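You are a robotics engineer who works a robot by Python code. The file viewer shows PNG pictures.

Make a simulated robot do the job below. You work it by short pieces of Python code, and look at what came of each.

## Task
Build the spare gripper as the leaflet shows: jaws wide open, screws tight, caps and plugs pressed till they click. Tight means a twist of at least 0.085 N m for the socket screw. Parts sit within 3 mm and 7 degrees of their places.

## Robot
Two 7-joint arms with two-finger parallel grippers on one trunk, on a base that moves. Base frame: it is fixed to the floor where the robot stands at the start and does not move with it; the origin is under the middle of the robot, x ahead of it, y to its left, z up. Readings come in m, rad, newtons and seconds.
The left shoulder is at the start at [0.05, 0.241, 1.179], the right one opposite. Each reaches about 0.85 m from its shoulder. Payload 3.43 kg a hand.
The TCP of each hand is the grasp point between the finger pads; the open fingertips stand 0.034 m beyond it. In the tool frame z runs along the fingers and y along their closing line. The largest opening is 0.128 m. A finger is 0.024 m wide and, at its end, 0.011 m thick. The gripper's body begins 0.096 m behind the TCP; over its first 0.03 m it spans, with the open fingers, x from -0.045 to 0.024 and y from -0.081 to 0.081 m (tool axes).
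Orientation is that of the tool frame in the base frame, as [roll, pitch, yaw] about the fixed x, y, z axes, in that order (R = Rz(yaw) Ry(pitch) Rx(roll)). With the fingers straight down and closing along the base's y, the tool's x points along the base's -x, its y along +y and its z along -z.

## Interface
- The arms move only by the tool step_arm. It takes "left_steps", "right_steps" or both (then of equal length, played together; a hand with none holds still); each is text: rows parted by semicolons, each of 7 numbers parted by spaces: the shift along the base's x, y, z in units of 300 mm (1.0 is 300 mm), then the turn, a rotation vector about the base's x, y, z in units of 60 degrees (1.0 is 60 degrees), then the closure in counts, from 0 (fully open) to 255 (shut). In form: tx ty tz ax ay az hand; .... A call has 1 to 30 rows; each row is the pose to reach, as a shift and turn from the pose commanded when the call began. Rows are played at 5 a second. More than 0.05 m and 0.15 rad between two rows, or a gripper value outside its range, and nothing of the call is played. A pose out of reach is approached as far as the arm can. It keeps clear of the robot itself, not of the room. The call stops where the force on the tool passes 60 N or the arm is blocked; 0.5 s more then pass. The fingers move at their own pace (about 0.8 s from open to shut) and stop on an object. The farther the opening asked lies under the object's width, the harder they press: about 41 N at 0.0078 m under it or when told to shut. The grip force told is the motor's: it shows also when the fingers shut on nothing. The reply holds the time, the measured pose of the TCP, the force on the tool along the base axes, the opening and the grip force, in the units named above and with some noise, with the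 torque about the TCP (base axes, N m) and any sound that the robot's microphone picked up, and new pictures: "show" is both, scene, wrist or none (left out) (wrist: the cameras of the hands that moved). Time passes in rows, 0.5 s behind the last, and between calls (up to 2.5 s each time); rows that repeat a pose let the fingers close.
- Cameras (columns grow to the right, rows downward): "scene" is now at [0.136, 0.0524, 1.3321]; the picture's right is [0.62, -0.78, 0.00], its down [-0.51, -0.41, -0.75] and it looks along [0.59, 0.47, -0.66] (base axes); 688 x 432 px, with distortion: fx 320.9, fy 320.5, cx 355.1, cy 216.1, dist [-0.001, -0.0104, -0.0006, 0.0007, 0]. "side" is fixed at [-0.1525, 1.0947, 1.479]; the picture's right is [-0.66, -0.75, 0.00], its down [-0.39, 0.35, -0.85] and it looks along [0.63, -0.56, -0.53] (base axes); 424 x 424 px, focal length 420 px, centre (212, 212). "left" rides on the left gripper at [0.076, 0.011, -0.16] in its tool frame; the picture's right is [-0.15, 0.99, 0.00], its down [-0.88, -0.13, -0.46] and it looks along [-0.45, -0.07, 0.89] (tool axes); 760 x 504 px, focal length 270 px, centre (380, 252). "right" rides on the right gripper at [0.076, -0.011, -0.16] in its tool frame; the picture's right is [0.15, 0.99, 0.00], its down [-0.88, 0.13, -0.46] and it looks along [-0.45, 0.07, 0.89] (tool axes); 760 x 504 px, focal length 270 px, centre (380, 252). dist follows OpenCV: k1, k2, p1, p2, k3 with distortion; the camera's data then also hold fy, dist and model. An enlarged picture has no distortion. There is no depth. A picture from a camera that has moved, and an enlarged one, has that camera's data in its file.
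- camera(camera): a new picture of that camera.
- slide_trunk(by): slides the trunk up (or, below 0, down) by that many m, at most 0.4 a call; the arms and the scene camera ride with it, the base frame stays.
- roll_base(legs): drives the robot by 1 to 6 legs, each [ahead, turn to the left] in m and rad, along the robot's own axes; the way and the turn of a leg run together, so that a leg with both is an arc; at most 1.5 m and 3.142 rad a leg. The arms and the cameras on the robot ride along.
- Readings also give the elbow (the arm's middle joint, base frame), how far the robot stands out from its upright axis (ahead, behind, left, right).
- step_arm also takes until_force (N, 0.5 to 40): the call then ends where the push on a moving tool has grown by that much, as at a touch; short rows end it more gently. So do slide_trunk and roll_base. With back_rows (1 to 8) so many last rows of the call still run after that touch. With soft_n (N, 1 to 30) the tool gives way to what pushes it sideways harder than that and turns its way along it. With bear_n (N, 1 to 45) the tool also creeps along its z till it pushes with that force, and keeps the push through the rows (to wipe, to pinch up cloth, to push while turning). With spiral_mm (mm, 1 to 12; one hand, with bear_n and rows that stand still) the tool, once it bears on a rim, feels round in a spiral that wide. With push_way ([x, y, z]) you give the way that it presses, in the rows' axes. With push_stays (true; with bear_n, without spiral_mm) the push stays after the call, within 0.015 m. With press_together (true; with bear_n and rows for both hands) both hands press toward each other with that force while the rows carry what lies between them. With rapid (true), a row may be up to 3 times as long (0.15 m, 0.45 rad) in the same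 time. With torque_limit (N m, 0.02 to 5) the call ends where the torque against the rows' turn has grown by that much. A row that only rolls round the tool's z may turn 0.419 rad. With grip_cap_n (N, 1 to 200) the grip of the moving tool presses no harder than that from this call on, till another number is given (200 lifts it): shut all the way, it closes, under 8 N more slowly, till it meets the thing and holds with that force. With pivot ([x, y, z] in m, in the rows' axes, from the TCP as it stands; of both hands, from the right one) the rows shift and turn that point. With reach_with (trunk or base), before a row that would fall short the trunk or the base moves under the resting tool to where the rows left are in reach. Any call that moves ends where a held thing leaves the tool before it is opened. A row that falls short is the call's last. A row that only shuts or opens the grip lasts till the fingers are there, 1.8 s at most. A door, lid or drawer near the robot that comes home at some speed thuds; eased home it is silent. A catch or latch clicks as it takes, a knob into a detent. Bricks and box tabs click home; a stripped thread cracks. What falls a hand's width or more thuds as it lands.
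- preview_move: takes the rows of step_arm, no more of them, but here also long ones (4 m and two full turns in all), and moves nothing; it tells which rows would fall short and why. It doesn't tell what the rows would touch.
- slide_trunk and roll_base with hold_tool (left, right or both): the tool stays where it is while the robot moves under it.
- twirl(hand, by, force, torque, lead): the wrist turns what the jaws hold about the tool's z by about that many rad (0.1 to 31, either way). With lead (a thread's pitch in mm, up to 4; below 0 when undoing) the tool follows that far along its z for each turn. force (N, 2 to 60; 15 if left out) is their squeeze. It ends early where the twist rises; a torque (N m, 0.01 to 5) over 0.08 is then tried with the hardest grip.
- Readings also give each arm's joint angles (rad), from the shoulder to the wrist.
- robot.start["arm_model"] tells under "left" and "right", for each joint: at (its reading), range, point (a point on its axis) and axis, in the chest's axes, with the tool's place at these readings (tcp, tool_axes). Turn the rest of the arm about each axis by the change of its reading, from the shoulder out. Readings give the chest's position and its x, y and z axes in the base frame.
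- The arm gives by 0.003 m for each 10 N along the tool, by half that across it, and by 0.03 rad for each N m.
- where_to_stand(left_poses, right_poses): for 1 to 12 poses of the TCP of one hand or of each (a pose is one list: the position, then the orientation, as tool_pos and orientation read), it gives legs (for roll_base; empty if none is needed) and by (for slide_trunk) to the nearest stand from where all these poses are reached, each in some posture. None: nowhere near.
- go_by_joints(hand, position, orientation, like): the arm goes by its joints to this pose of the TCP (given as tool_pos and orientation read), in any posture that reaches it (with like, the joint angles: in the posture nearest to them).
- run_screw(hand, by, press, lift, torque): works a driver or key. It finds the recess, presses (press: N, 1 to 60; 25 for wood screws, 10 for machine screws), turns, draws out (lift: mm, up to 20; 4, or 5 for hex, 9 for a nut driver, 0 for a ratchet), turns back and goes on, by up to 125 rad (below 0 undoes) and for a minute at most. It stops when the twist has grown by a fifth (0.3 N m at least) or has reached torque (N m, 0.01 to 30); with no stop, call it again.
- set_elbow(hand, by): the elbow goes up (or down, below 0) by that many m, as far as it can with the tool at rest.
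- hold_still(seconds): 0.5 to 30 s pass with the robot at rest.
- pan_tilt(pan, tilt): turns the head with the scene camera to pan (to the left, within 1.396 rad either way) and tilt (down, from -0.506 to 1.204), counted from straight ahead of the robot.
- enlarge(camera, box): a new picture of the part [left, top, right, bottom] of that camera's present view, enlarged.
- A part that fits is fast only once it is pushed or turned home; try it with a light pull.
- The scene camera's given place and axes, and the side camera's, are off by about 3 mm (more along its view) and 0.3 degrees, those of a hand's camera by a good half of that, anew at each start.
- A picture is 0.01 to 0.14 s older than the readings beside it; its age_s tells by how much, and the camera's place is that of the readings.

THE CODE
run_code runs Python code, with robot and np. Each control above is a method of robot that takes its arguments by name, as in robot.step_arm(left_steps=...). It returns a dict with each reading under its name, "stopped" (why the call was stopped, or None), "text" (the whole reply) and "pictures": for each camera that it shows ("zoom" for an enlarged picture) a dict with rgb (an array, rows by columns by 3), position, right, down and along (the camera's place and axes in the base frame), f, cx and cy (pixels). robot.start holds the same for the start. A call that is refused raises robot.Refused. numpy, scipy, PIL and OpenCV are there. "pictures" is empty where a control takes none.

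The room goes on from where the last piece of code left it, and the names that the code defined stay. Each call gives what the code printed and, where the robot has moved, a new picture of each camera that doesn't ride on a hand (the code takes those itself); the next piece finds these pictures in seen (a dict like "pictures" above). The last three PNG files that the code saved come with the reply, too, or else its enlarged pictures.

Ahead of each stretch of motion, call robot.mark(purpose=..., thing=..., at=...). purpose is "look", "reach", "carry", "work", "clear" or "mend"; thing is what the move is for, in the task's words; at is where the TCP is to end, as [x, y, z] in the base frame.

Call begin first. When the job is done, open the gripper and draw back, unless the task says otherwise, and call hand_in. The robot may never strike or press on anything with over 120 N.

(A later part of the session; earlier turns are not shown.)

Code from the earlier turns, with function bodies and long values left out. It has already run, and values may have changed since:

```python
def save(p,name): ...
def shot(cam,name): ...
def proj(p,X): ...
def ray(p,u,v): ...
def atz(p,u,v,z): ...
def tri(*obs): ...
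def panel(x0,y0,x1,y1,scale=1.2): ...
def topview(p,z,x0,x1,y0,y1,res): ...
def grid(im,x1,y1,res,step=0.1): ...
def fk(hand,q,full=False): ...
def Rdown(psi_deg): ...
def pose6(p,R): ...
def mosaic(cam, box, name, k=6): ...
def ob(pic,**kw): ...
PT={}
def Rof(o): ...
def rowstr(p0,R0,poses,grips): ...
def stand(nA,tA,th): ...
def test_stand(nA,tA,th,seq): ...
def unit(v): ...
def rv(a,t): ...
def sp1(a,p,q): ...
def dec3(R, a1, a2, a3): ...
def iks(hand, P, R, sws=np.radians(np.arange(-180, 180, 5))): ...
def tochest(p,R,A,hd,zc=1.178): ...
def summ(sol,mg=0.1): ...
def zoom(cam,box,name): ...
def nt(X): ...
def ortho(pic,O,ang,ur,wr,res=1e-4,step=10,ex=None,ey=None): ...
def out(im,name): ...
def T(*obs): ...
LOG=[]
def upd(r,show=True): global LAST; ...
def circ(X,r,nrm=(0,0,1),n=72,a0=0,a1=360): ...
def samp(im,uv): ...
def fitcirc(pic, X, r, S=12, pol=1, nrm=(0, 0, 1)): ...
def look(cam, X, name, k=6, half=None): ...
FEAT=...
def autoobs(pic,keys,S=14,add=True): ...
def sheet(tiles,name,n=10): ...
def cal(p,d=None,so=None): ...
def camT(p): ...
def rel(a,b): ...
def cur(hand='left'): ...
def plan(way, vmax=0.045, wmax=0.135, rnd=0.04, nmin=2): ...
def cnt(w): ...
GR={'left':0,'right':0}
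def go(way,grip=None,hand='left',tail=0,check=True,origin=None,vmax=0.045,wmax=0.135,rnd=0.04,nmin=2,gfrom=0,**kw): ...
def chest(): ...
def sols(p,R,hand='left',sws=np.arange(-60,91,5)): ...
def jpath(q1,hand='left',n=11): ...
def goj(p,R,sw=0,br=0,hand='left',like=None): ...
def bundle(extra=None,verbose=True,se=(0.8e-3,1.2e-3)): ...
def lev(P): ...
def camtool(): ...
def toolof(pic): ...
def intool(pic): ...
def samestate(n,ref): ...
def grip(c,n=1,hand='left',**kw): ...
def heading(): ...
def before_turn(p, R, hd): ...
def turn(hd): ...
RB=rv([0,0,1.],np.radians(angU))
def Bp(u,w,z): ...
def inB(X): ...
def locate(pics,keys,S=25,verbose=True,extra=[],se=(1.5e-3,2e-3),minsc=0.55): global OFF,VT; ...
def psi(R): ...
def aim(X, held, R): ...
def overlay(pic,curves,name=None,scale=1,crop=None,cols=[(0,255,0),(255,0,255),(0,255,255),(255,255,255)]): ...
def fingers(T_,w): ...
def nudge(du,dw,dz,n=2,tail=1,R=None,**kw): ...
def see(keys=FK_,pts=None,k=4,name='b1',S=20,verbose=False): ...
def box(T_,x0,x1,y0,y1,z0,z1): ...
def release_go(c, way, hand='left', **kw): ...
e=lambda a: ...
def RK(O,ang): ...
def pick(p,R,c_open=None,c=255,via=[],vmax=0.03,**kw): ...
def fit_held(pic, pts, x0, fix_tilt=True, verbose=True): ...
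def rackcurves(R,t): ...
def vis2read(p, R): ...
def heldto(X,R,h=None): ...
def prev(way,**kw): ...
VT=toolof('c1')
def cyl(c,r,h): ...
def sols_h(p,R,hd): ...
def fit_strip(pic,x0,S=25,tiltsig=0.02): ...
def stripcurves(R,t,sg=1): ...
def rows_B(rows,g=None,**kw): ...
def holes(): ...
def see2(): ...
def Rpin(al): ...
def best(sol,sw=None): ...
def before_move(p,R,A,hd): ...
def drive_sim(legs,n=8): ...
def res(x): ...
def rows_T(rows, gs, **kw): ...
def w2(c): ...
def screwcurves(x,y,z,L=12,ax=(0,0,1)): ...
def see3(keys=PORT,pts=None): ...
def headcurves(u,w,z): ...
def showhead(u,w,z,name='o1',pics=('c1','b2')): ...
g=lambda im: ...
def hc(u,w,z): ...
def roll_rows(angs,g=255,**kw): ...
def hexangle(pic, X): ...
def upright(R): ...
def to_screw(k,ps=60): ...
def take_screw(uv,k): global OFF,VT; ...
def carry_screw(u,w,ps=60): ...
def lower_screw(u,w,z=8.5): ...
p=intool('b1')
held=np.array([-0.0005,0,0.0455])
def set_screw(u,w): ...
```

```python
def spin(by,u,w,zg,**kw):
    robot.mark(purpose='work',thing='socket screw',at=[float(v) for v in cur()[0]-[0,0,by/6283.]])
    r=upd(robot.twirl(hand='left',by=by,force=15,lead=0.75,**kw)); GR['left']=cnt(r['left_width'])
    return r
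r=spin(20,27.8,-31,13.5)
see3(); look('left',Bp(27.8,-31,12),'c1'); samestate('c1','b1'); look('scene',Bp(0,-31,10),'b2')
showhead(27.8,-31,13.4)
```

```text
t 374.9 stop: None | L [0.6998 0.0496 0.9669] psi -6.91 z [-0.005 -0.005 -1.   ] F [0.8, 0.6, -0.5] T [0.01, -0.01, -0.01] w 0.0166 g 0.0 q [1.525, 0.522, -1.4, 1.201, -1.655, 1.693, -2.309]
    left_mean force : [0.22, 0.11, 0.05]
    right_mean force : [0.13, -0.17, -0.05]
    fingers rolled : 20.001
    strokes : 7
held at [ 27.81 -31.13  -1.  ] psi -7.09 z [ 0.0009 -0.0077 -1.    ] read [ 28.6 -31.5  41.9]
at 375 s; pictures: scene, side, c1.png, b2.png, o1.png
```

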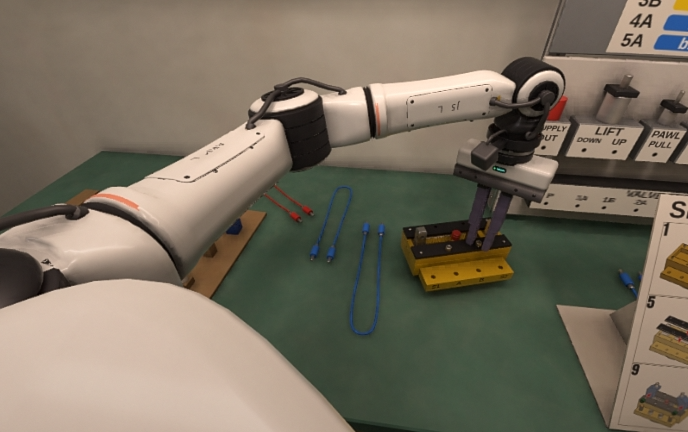

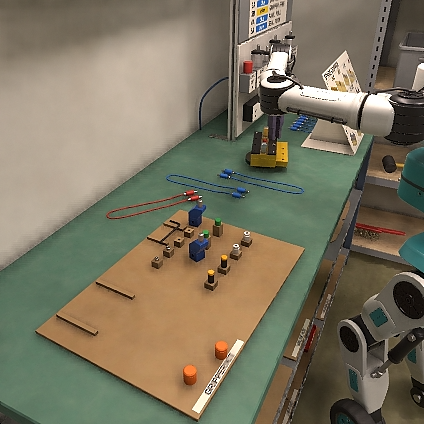

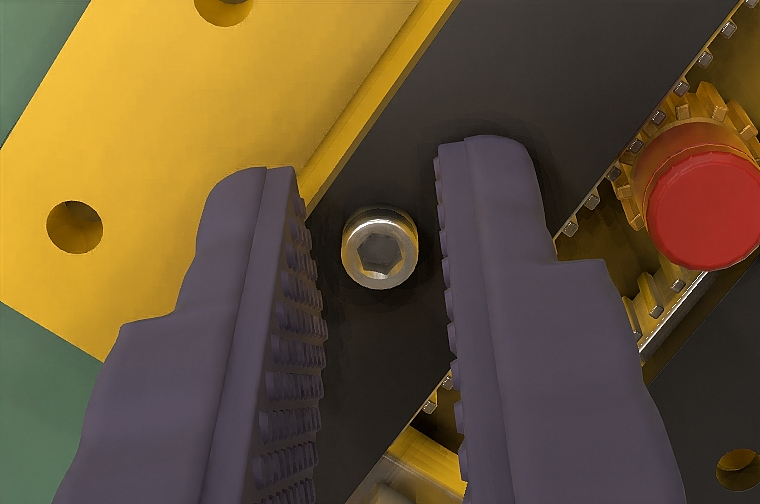

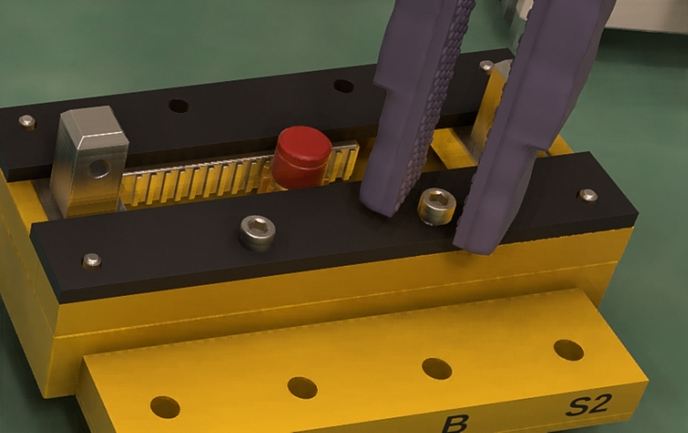

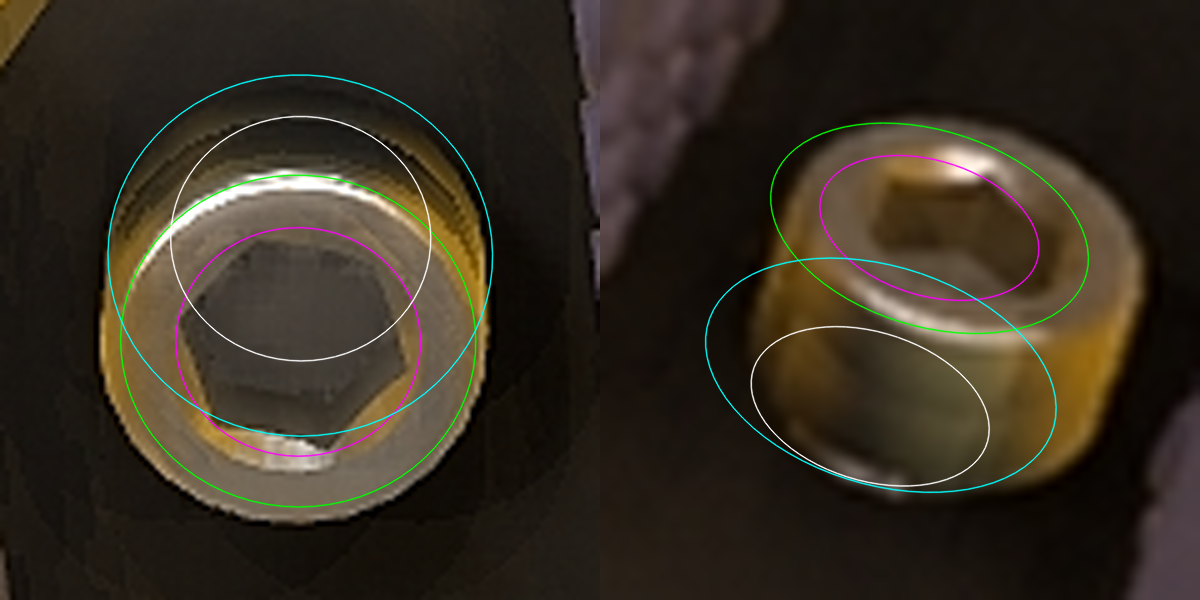

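```python
r=spin(10.6,27.8,-31,12)
see3(); look('left',Bp(27.8,-31,12),'c1'); samestate('c1','b1'); look('scene',Bp(0,-31,10),'b2')
showhead(27.8,-31,12.0); print(hexangle('c1',Bp(27.8,-31,11.7)))
```

```text
t 418.4 stop: None | L [0.7001 0.0496 0.9668] psi -254.49 z [-0.007 -0.013 -1.   ] F [0.3, -0.2, 0.2] T [0.0, 0.02, 0.03] w 0.0161 g 0.1 q [1.496, 0.52, -1.344, 1.197, -1.688, 1.716, -0.354]
    left_mean force : [-0.09, 0.01, -0.34]
    right_mean force : [-0.08, 0.2, -0.11]
    fingers rolled : 10.594
    strokes : 5
held at [ 28.27 -31.48  -1.39] psi 105.31 z [ 0.0079 -0.0149 -0.9999] read [ 28.8 -31.2  41.8]
23
at 418 s; pictures: scene, side, c1.png, b2.png, o1.png
```

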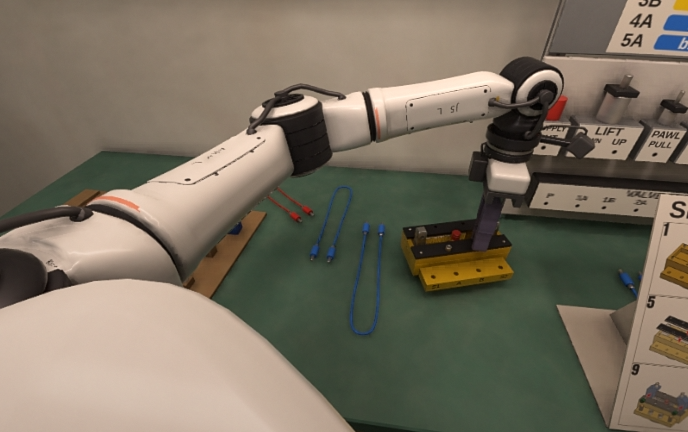

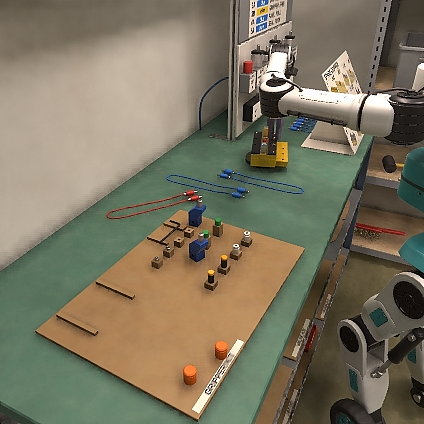

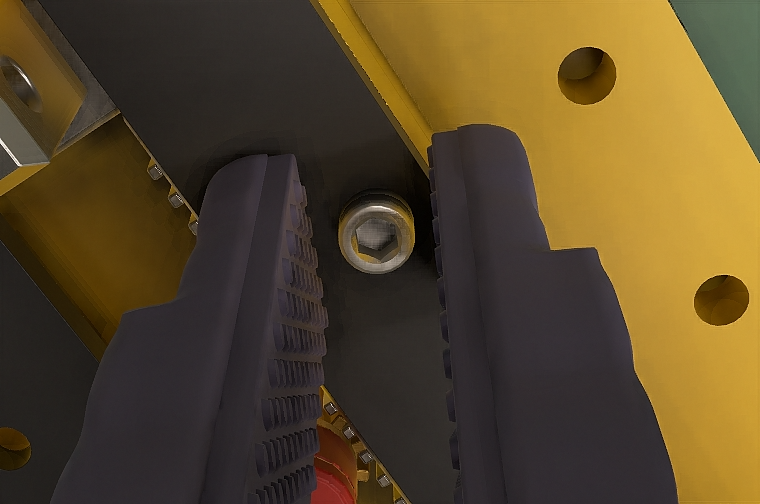

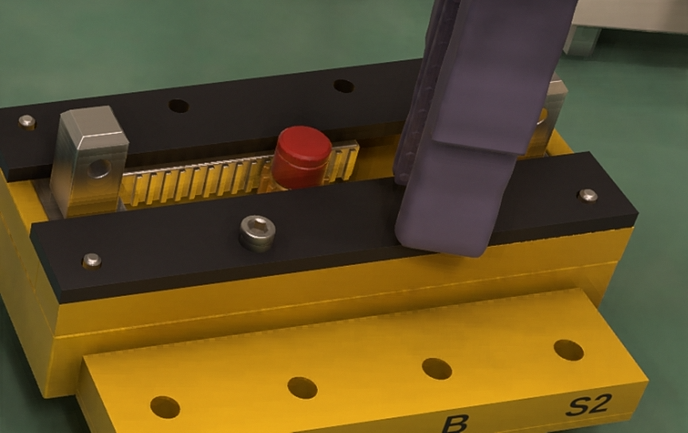

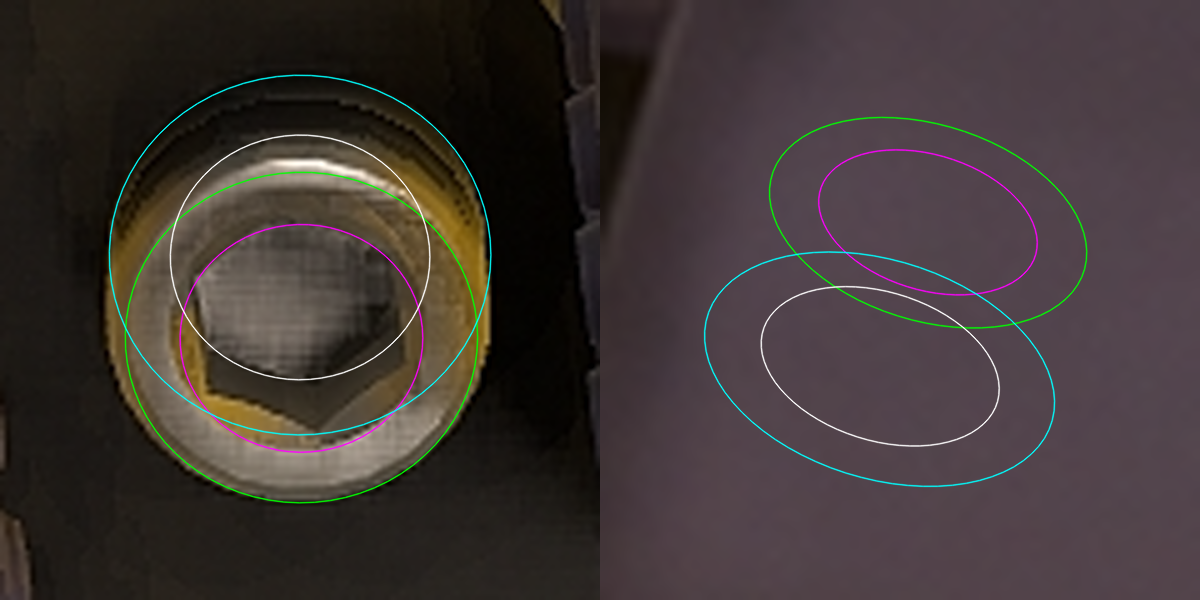

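```python
to_screw('scr2',60)
look('scene',Bp(0,-31,10),'b2')
ims=[overlay('b2',headcurves(u,-31,12.0),scale=10,crop=(Bp(u,-31,9),30,30)) for u in (-28,27.8)]
out(np.hstack(ims),'o1')
```

```text
t 423.3 stop: None | L [0.4964 0.6516 0.9548] psi 60.25 z [-0.    -0.002 -1.   ] F [0.4, 0.3, -1.1] T [0.0, -0.02, 0.02] w 0.022 g 0.1 q [1.496, 1.878, -1.491, 1.267, -1.55, 1.587, -2.417]
    left joints allow a turn about the tool's z of : [0.524, -5.411]
at 423 s; pictures: scene, side, c1.png, b2.png, o1.png
```

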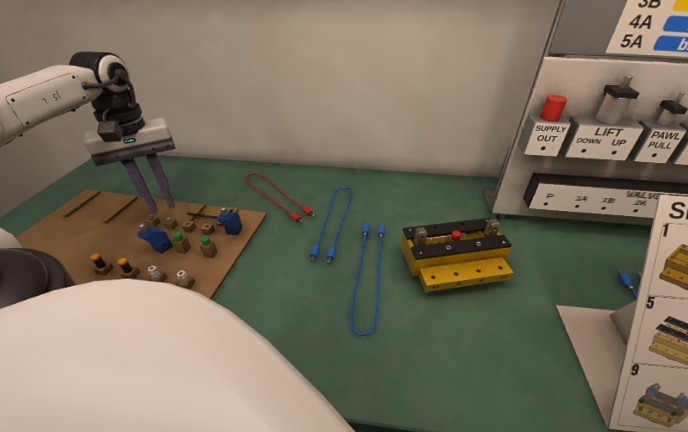

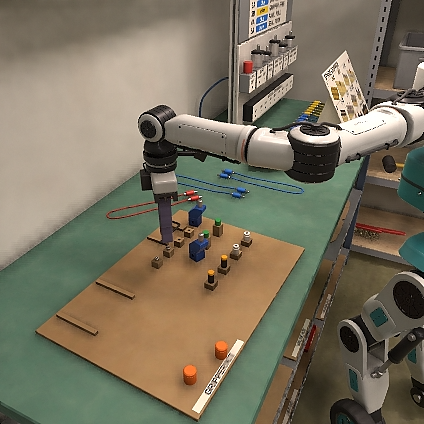

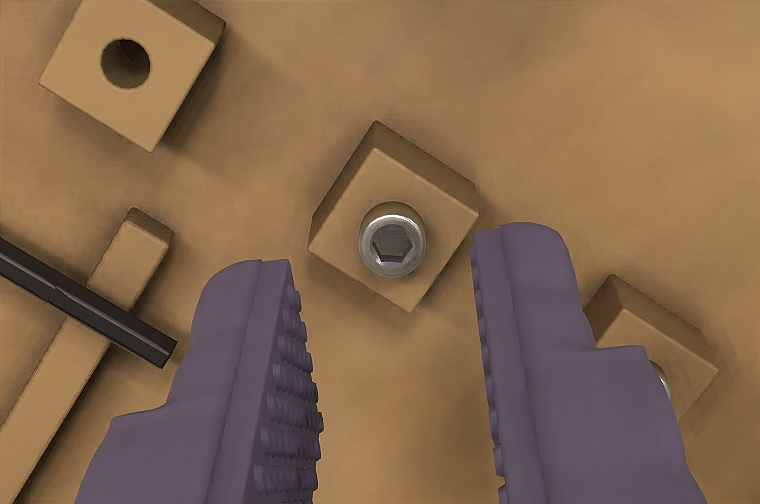

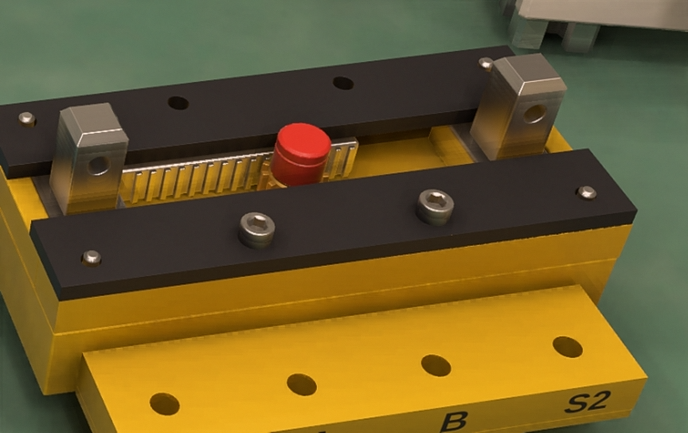

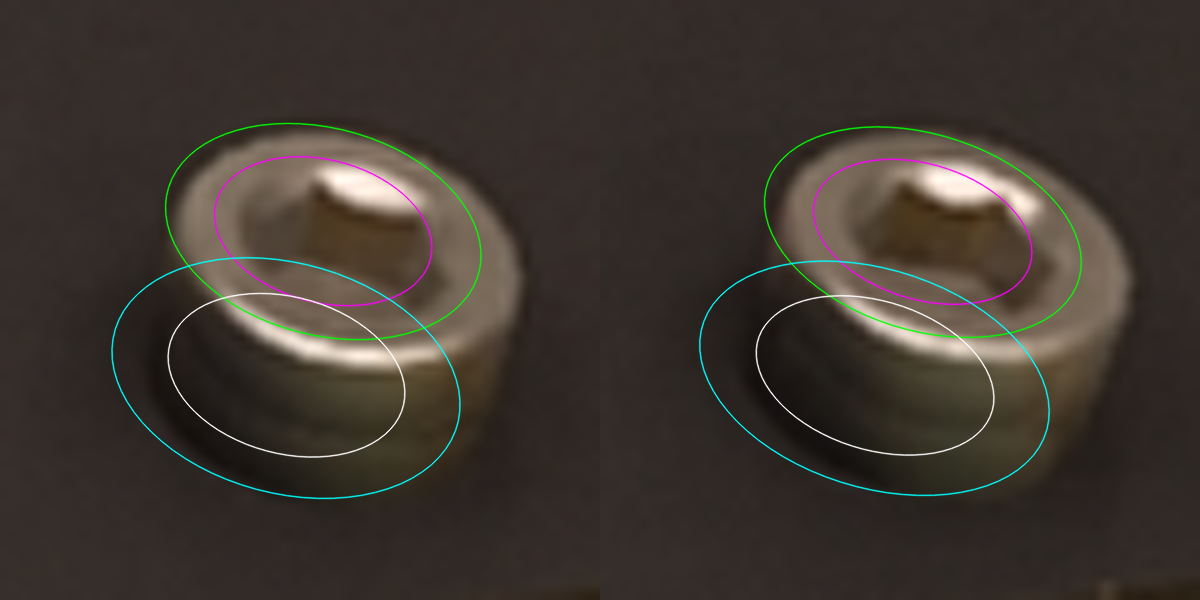

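```python
def checkheld(name='c2'):
    look('left',cur()[0]+[0,0,-0.03],name)
    p=intool(name); out(overlay(p,[circ(np.array([0,0,0.030]),0.0045,a1=359.9),circ(np.array([0,0,0.036]),0.005,a1=359.9)],scale=4,crop=(np.array([0,0,0.03]),90,70)),'o1')
r=take_screw((392,246),'scr2'); checkheld()
```

```text
target [0.4958 0.6499 0.9214]
t 425.0 stop: None | L [0.4951 0.6496 0.9214] psi 60.48 z [ 0.001 -0.    -1.   ] F [-0.9, -0.9, 1.2] T [0.02, -0.04, 0.03] w 0.0077 g 41.0 q [1.471, 1.883, -1.585, 1.288, -1.511, 1.475, -2.403]
    left_mean force : [-0.03, -0.02, 0.01]
    right_mean force : [0.22, 0.12, -0.12]
    left joints allow a turn about the tool's z of : [0.524, -5.411]
at 425 s; pictures: scene, side, c2.png, o1.png
```

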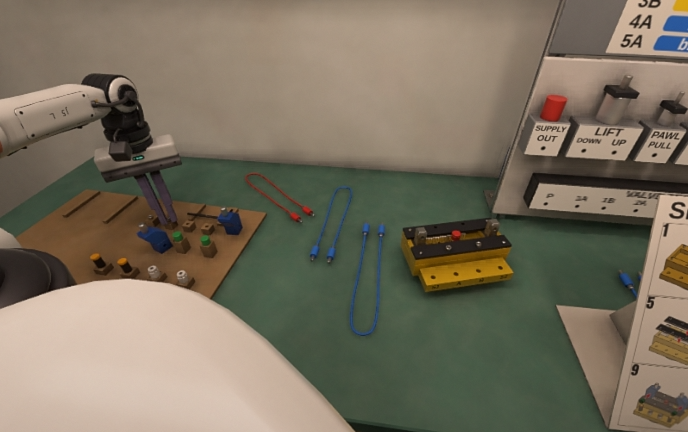

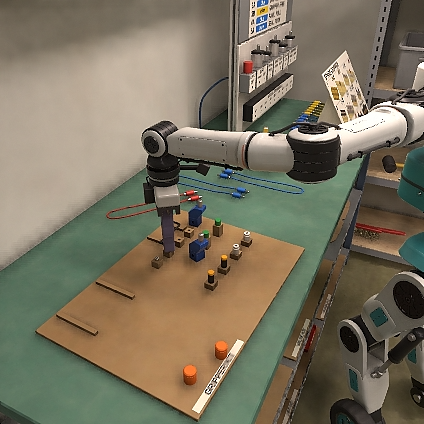

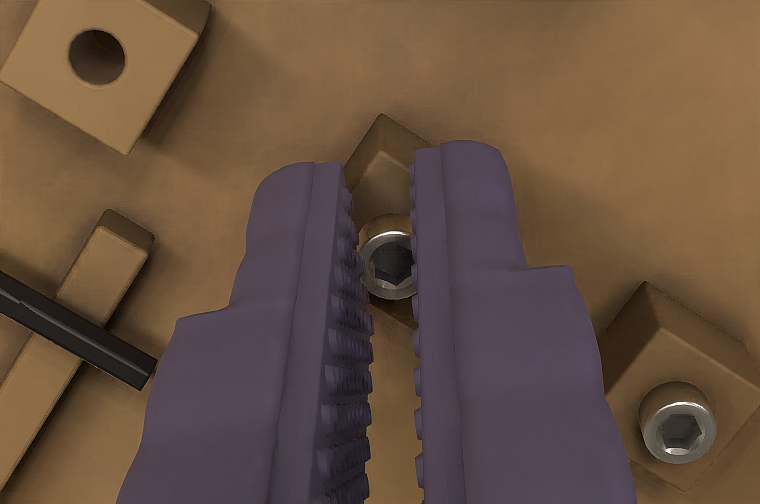

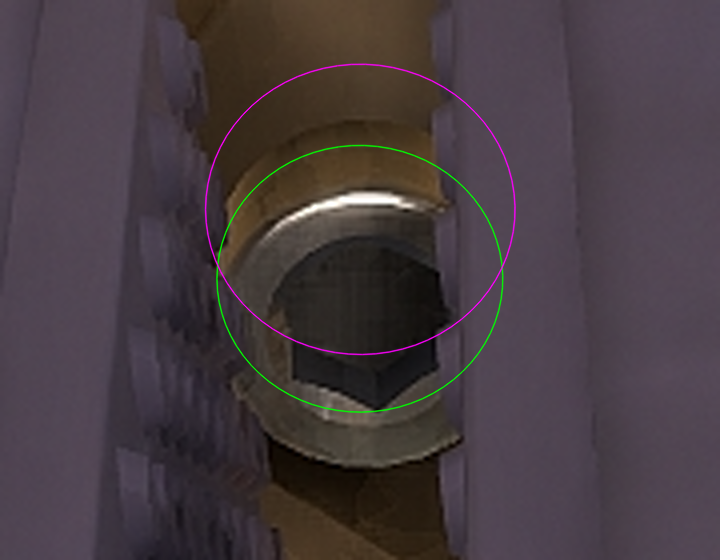

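```python
PT['h3']=PT['scr3']-[0,0,0.006]; FEAT['h3']=(0.0033,1)
uv,o,sc,rr,_=fitcirc('c2',PT['h3'],0.0033,25,1); print(uv,sc,rr)
uv1,o,sc,rr,_=fitcirc('c2',PT['scr1'],0.0045,25,0); print(uv1,sc,rr)
locate('c2',[],extra=[('c2',PT['h3'],uv,'h3'),('c2',PT['scr1'],np.array([678,429.]),'s1')])
print('head in tool',VT[1].T@(PT['scr2']-VT[0])*1000)
p=intool('c2'); c=proj(p,np.array([0,0,0.03])); 
for z in (0.030,0.031,0.032): print(z,atz(p,c[0]+0.5,c[1]+12.5,z)*1000)
```

```text
[96.9383 57.5276] 0.7605607509613037 0.0034907341050034123
[679.9604 433.0757] 0.7517766952514648 0.004768379992497308
locate left ['h3', 's1'] rms 0.09 max 0.13 E [-0.4  1.1 -1.1 -0.6 -0.5  2.6]
  tool [0.4945 0.6506 0.924 ] inB [-563.84  197.17   -1.04] psi 60.05 z [-0.0026 -0.0014 -1.    ] OFF [ 0.6 -1.  -2.6]
head in tool [-2.3605  0.6313 32.9532]
0.03 [-1.6852 -0.1824 30.    ]
0.031 [-2.0888 -0.2435 31.    ]
0.032 [-2.4923 -0.3047 32.    ]
at 425 s; pictures: none, as the robot has not moved
```

```python
held=np.array([-0.0026,-0.0003,0.0485])
o=RB.T@Rdown(60)@held*1000
carry_screw(-27.9-o[0],30.7-o[1])
look('left',Bp(-27.9,30.7,6),'c1'); samestate('c1','b1')
out(overlay('c1',[circ(Bp(-27.9,30.7,6),0.0034,a1=359.9)]+[VT[0]+c@VT[1].T for c in screwcurves(-2.6,-0.3,32.5,L=10)],scale=4,crop=(Bp(-27.9,30.7,16),90,90)),'o1')
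```

```text
t 428.9 stop: None | L [0.708  0.1285 0.9945] psi 59.96 z [ 0.004 -0.    -1.   ] F [0.1, -0.5, 0.2] T [0.02, -0.02, 0.02] w 0.0077 g 41.1 q [1.539, 0.702, -1.333, 1.279, -1.662, 1.77, -1.248]
    left joints allow a turn about the tool's z of : [1.745, -4.189]
held at [-28.12  27.91  23.13] psi 59.71 z [ 0.0037  0.0006 -1.    ] read [-26.6  25.5  69.5]
at 429 s; pictures: scene, side, b1.png, c1.png, o1.png
```

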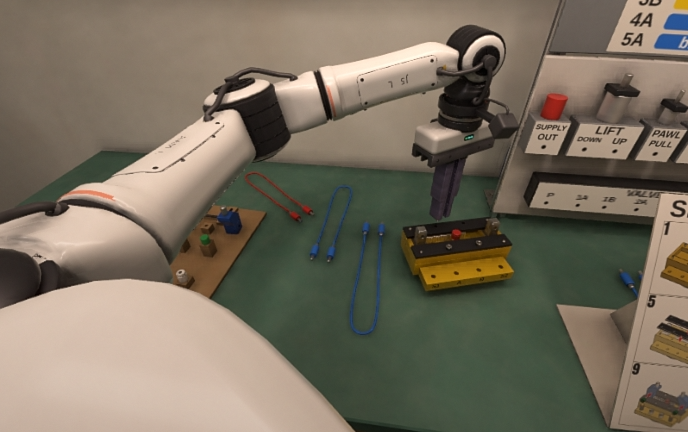

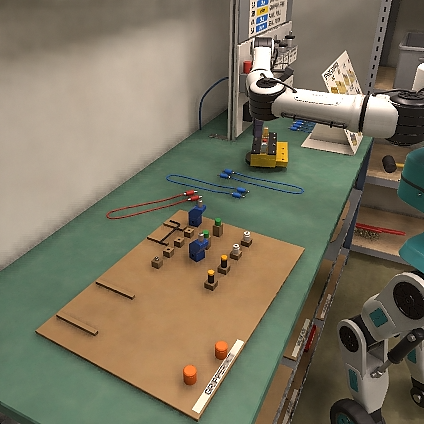

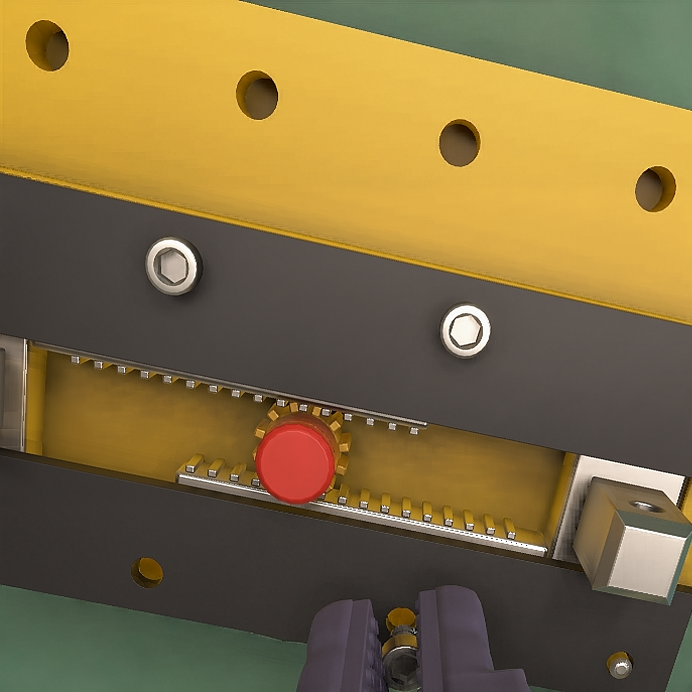

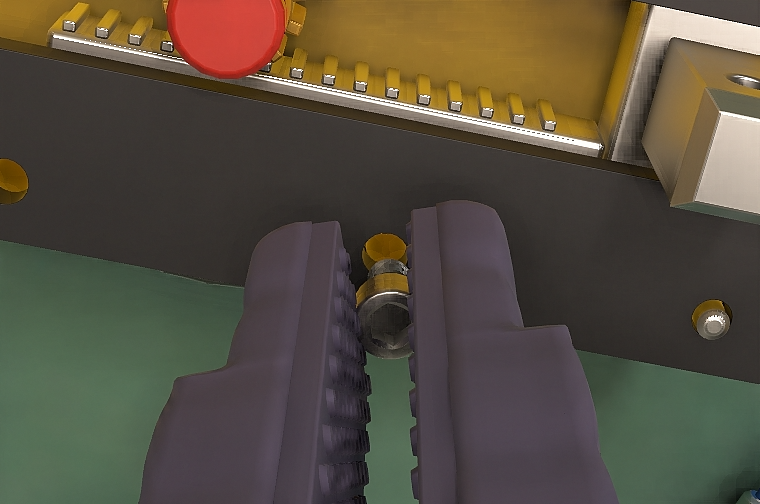

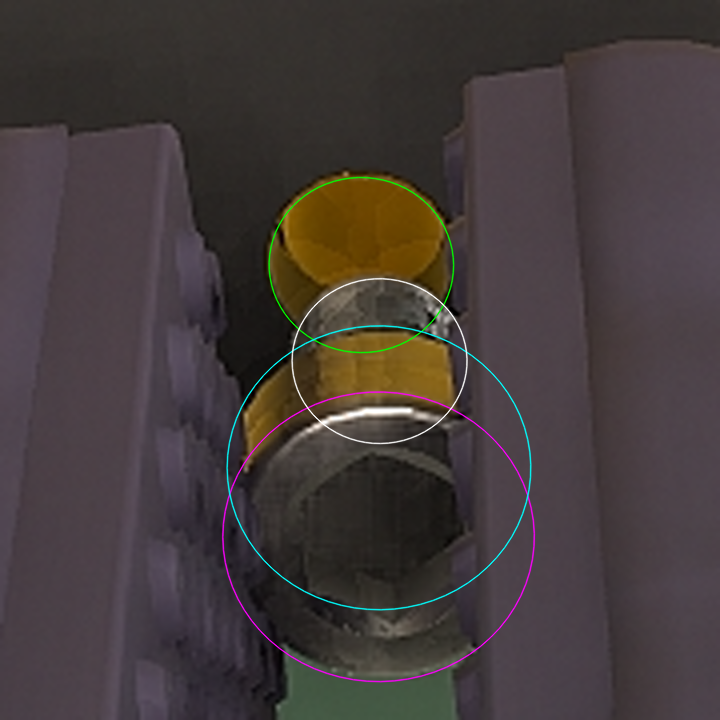

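```python
lower_screw(-27.95,30.7,9)
h=inB(VT[0]+VT[1]@held)
if np.hypot(h[0]+27.95,h[1]-30.7)<1.3: set_screw(-27.95,30.7)
```

```text
t 429.8 stop: None | L [0.7124 0.1305 0.982 ] psi 59.96 z [ 0.004 -0.    -1.   ] F [0.0, 0.0, 0.2] T [0.01, -0.01, 0.01] w 0.0077 g 41.3 q [1.518, 0.7, -1.34, 1.264, -1.674, 1.744, -1.265]
    left joints allow a turn about the tool's z of : [1.745, -4.189]
held at [-26.57  32.37  10.17] psi 59.68 z [ 0.0033  0.0009 -1.    ] read [-25.3  30.1  57. ]
at 430 s; pictures: scene, side, b1.png
```

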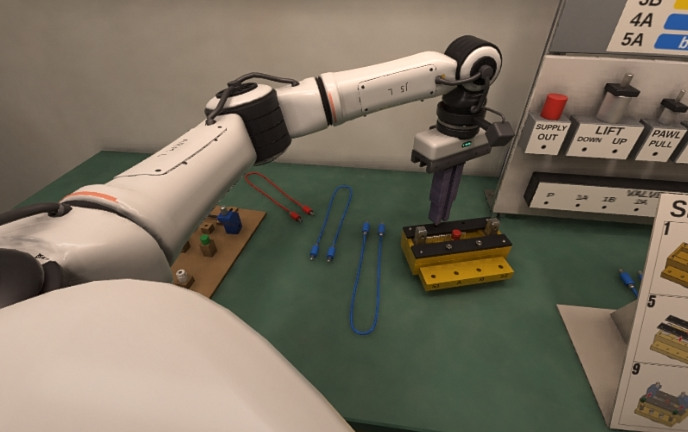

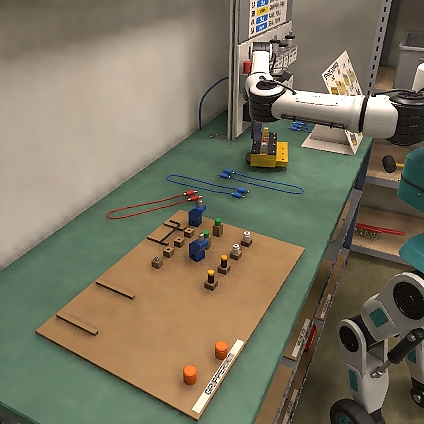

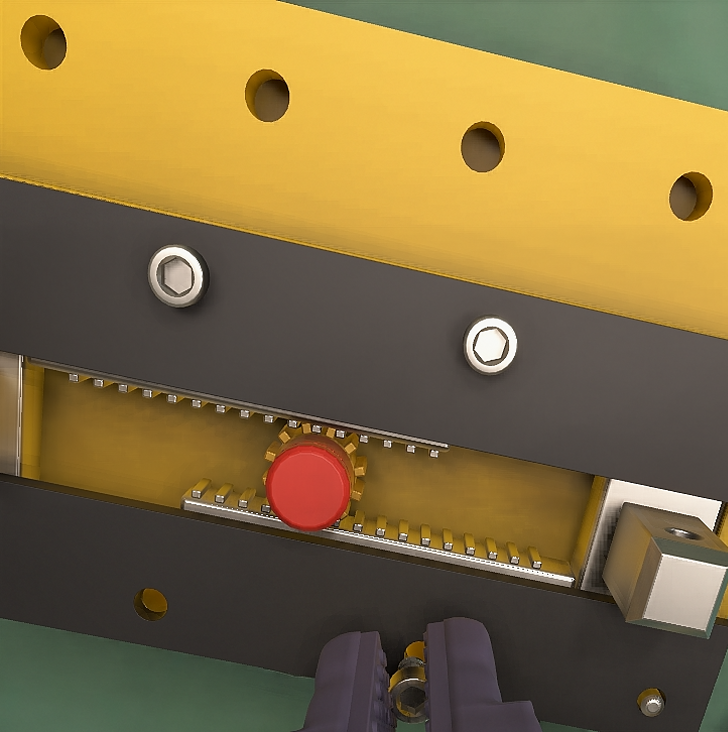

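```python
set_screw(-27.7,31.0)
```

```text
[ -1.1272  -1.3682 -10.1657]
t 431.8 stop: stopped in row 6 (left hand): the force on the tool changed by as much as was asked; the commanded pose now lies on the row's line, as far along as the tool got | L [0.71   0.1306 0.9722] psi 59.97 z [ 0.004 -0.001 -1.   ] F [-0.6, -0.3, 0.7] T [0.0, 0.03, 0.04] w 0.0076 g 40.8 q [1.501, 0.707, -1.344, 1.276, -1.679, 1.726, -1.26]
    left joints allow a turn about the tool's z of : [1.745, -4.189]
    stopped in row 6 (left hand) : the force on the tool changed by as much as was asked; the commanded pose now lies on the row's line, as far along as the tool got
held at [-27.85  31.22   0.36] psi 59.71 z [ 0.0032  0.0011 -1.    ] read [-26.9  28.4  47.2]
at 432 s; pictures: scene, side, b1.png
```

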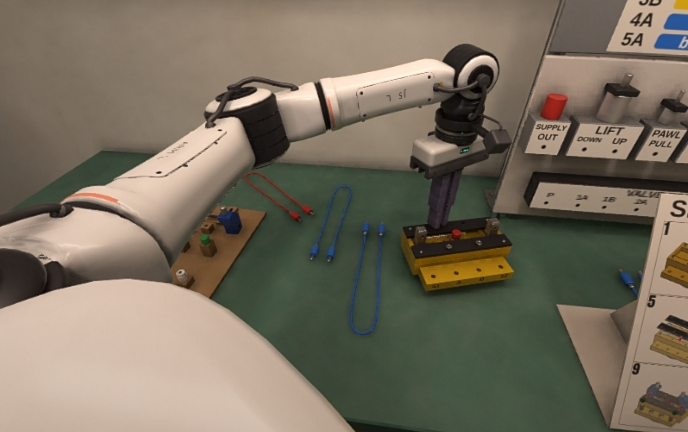

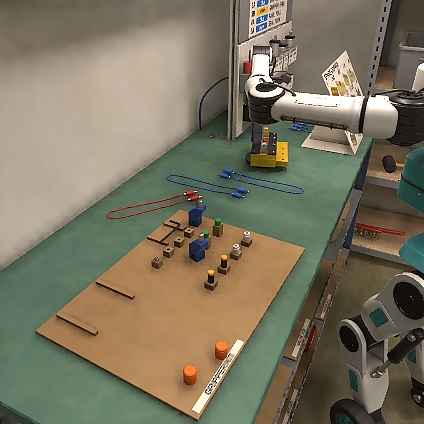

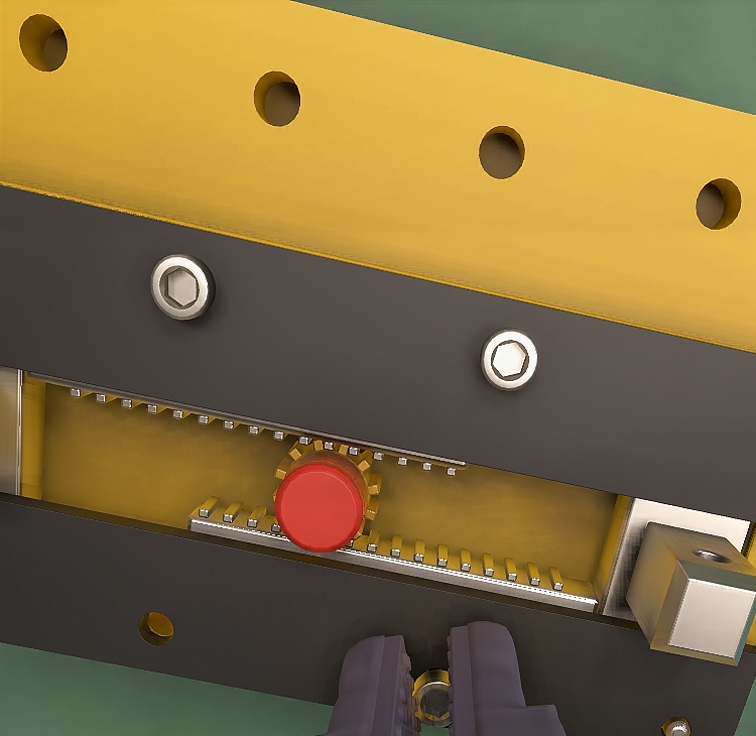

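```python
d=np.array([-28,31,46.4])-inB(VT[0]); print(d)
robot.mark(purpose='work',thing='socket screw',at=[float(v) for v in cur()[0]+RB@d/1000])
rows_B([(0,0,0),d,d],g=cnt(0.016)); see3(); print(inB(VT[0]))
if np.hypot(*(inB(VT[0])[:2]-[-28,31]))<1.2:
    r=spin(20,-28,31,13.5)
    see3(); look('left',Bp(-28,31,12),'c1'); samestate('c1','b1'); look('scene',Bp(0,0,10),'b2')
    showhead(-28,31,13.4)
```

```text
[-0.593   2.3787 -2.4612]
t 432.7 stop: None | L [0.7114 0.1353 0.9678] psi 59.97 z [ 0.004 -0.001 -1.   ] F [0.6, -0.5, 0.8] T [-0.02, 0.01, -0.01] w 0.0155 g 0.1 q [1.496, 0.712, -1.346, 1.271, -1.681, 1.721, -1.269]
    left joints allow a turn about the tool's z of : [1.745, -4.189]
held at [-29.48  35.08  -2.92] psi 59.74 z [ 0.0021  0.0004 -1.    ] read [-29.6  32.5  42.8]
[-28.9872  32.5133  45.579 ]
at 433 s; pictures: scene, side, b1.png
```

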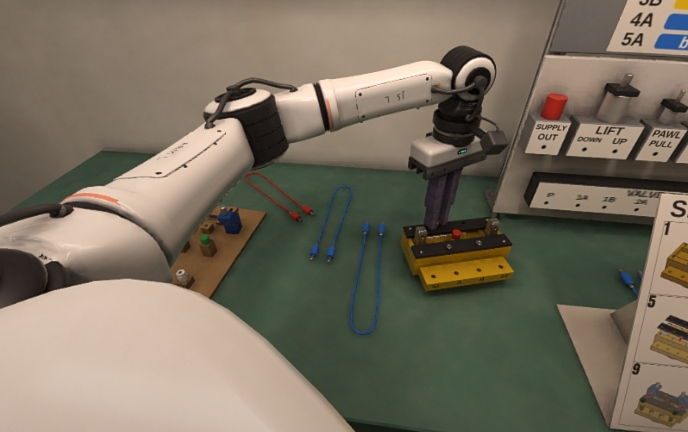

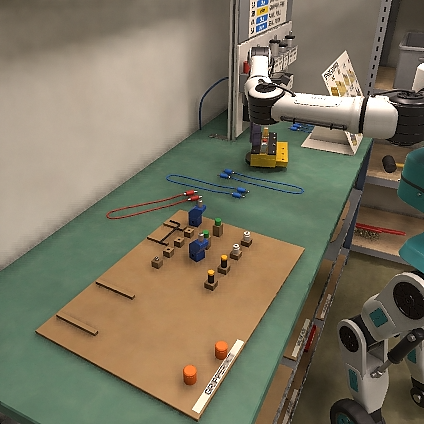

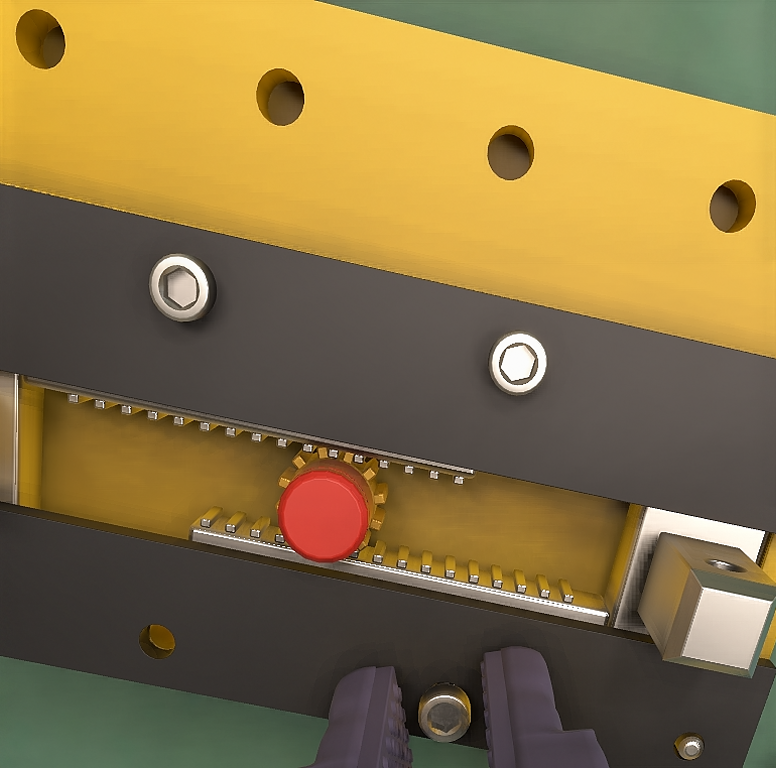

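```python
d=np.array([0.75,-1.15,0.7])
rows_B([d,d]); see3(); print(inB(VT[0]))
if np.hypot(*(inB(VT[0])[:2]-[-28,31]))<1.5:
    r=spin(20,-28,31,13.5)
    see3(); look('left',Bp(-28,31,12),'c1'); samestate('c1','b1'); look('scene',Bp(0,0,10),'b2'); print(inB(VT[0]))
    showhead(-28,31,13.4)
```

```text
t 433.3 stop: None | L [0.7118 0.1329 0.9707] psi 59.97 z [ 0.004 -0.001 -1.   ] F [0.5, -0.6, 0.5] T [0.0, 0.02, -0.01] w 0.0155 g 0.0 q [1.497, 0.709, -1.344, 1.272, -1.681, 1.723, -1.265]
    left joints allow a turn about the tool's z of : [1.745, -4.189]
held at [-28.3   33.27  -1.64] psi 59.70 z [ 0.0021 -0.0002 -1.    ] read [-27.5  31.2  45.7]
[-27.8016  30.7313  46.861 ]
t 497.9 stop: None | L [0.7116 0.1318 0.9669] psi -7.02 z [-0.001 -0.006 -1.   ] F [-0.6, 0.8, 0.6] T [0.02, -0.03, -0.01] w 0.0154 g 0.1 q [1.473, 0.707, -1.309, 1.269, -1.698, 1.733, -2.438]
    left_mean force : [-0.18, -0.17, 0.05]
    right_mean force : [0.07, 0.05, 0.07]
    fingers rolled : 20.001
    strokes : 7
held at [-26.11  32.29  -4.6 ] psi -7.12 z [ 0.0015 -0.0068 -1.    ] read [-26.8  30.4  41.9]
[-28.297   31.0717  43.9024]
at 498 s; pictures: scene, side, c1.png, b2.png, o1.png
```

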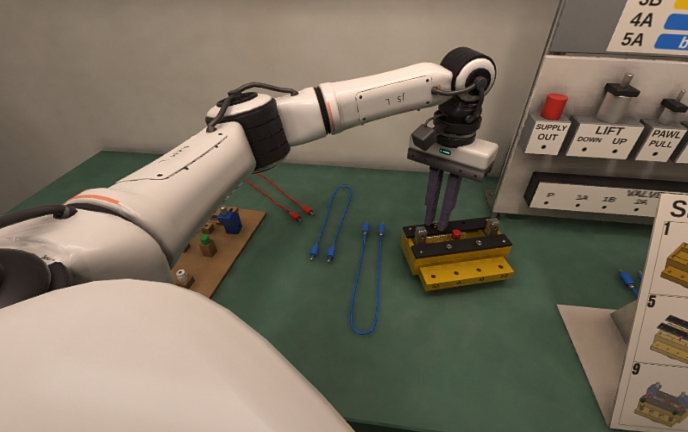

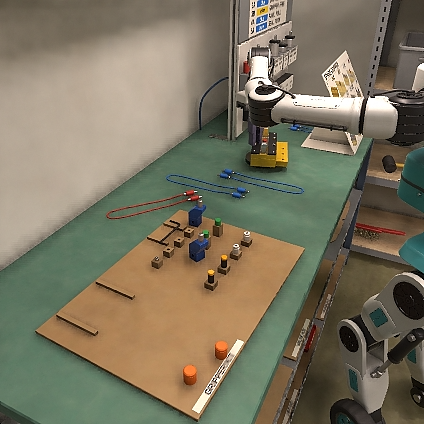

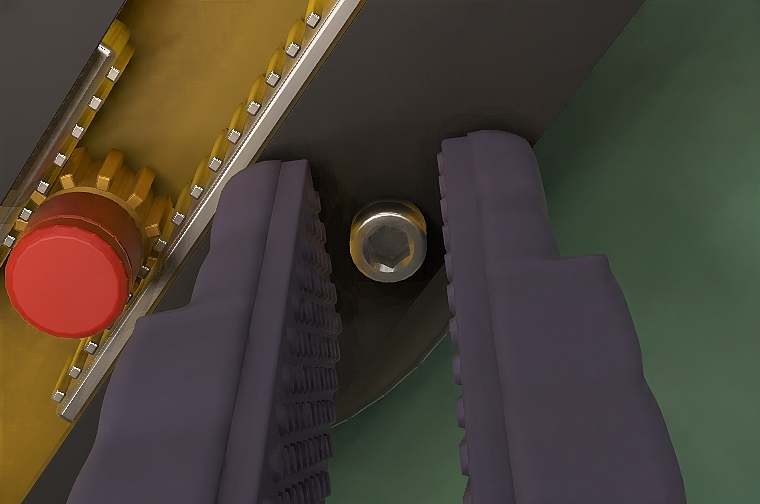

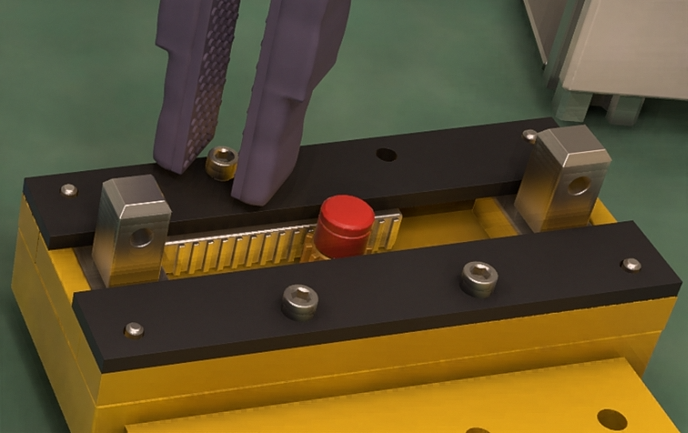

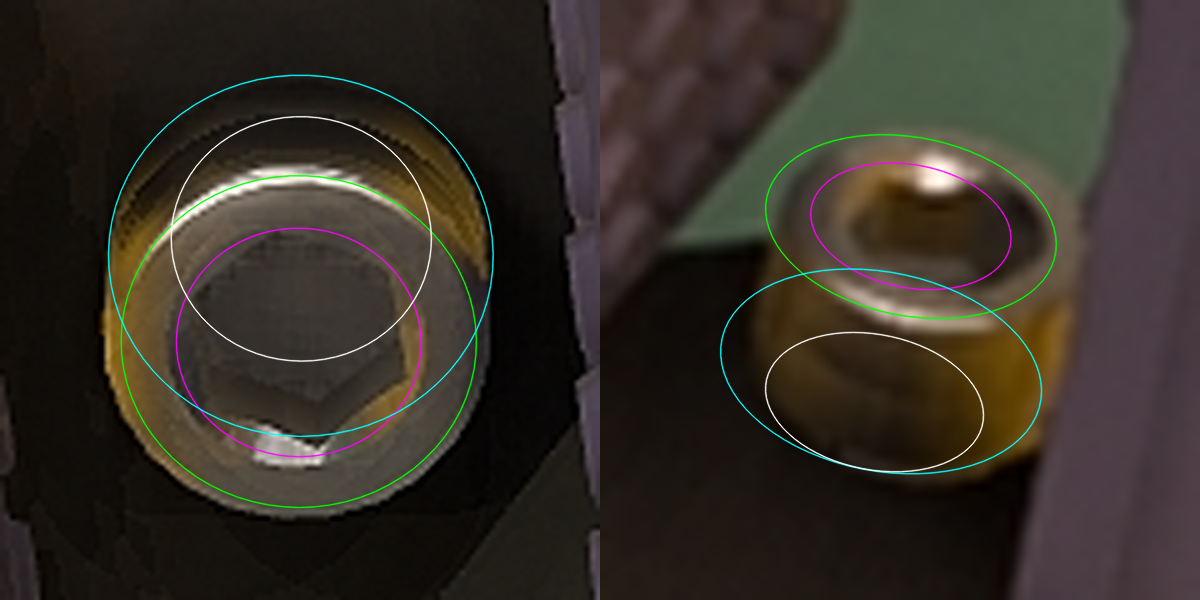

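```python
r=spin(10.6,-28,31,12)
see3(); look('left',Bp(-28,31,12),'c3'); samestate('c3','b1'); print('hex BL',hexangle('c3',Bp(-28,31,11.7)), inB(VT[0]))
im1=overlay('c3',headcurves(-28,31,12.0),scale=5,crop=(Bp(-28,31,9),60,60))
to_screw('scr1',60)
look('scene',Bp(0,0,10),'b2')
out(np.hstack([im1]+[overlay('b2',headcurves(u,w,12.0),scale=10,crop=(Bp(u,w,9),30,30)) for u,w in ((-28,-31),(-28,31))]),'o1')
```

```text
t 541.3 stop: None | L [0.7111 0.1303 0.9649] psi -254.77 z [ 0.    -0.014 -1.   ] F [-0.2, 0.5, -0.3] T [0.04, -0.01, -0.01] w 0.0154 g 0.2 q [1.426, 0.7, -1.236, 1.271, -1.74, 1.758, -0.487]
    left_mean force : [-0.2, -0.1, -0.04]
    right_mean force : [0.28, -0.25, -0.21]
    fingers rolled : 10.594
    strokes : 5
held at [-29.01  31.54  -6.55] psi 105.06 z [ 0.0125 -0.0117 -0.9999] read [-26.   29.   39.9]
hex BL 18 [-27.3857  30.7374  41.9898]
t 546.0 stop: None | L [0.4828 0.6981 0.955 ] psi 60.08 z [-0.005  0.002 -1.   ] F [0.2, 0.5, 0.3] T [-0.03, 0.02, -0.03] w 0.0223 g 0.0 q [1.393, 1.848, -1.424, 1.066, -1.522, 1.576, -2.588]
    left joints allow a turn about the tool's z of : [0.349, -5.585]
at 546 s; pictures: scene, side, c1.png, b2.png, o1.png
```

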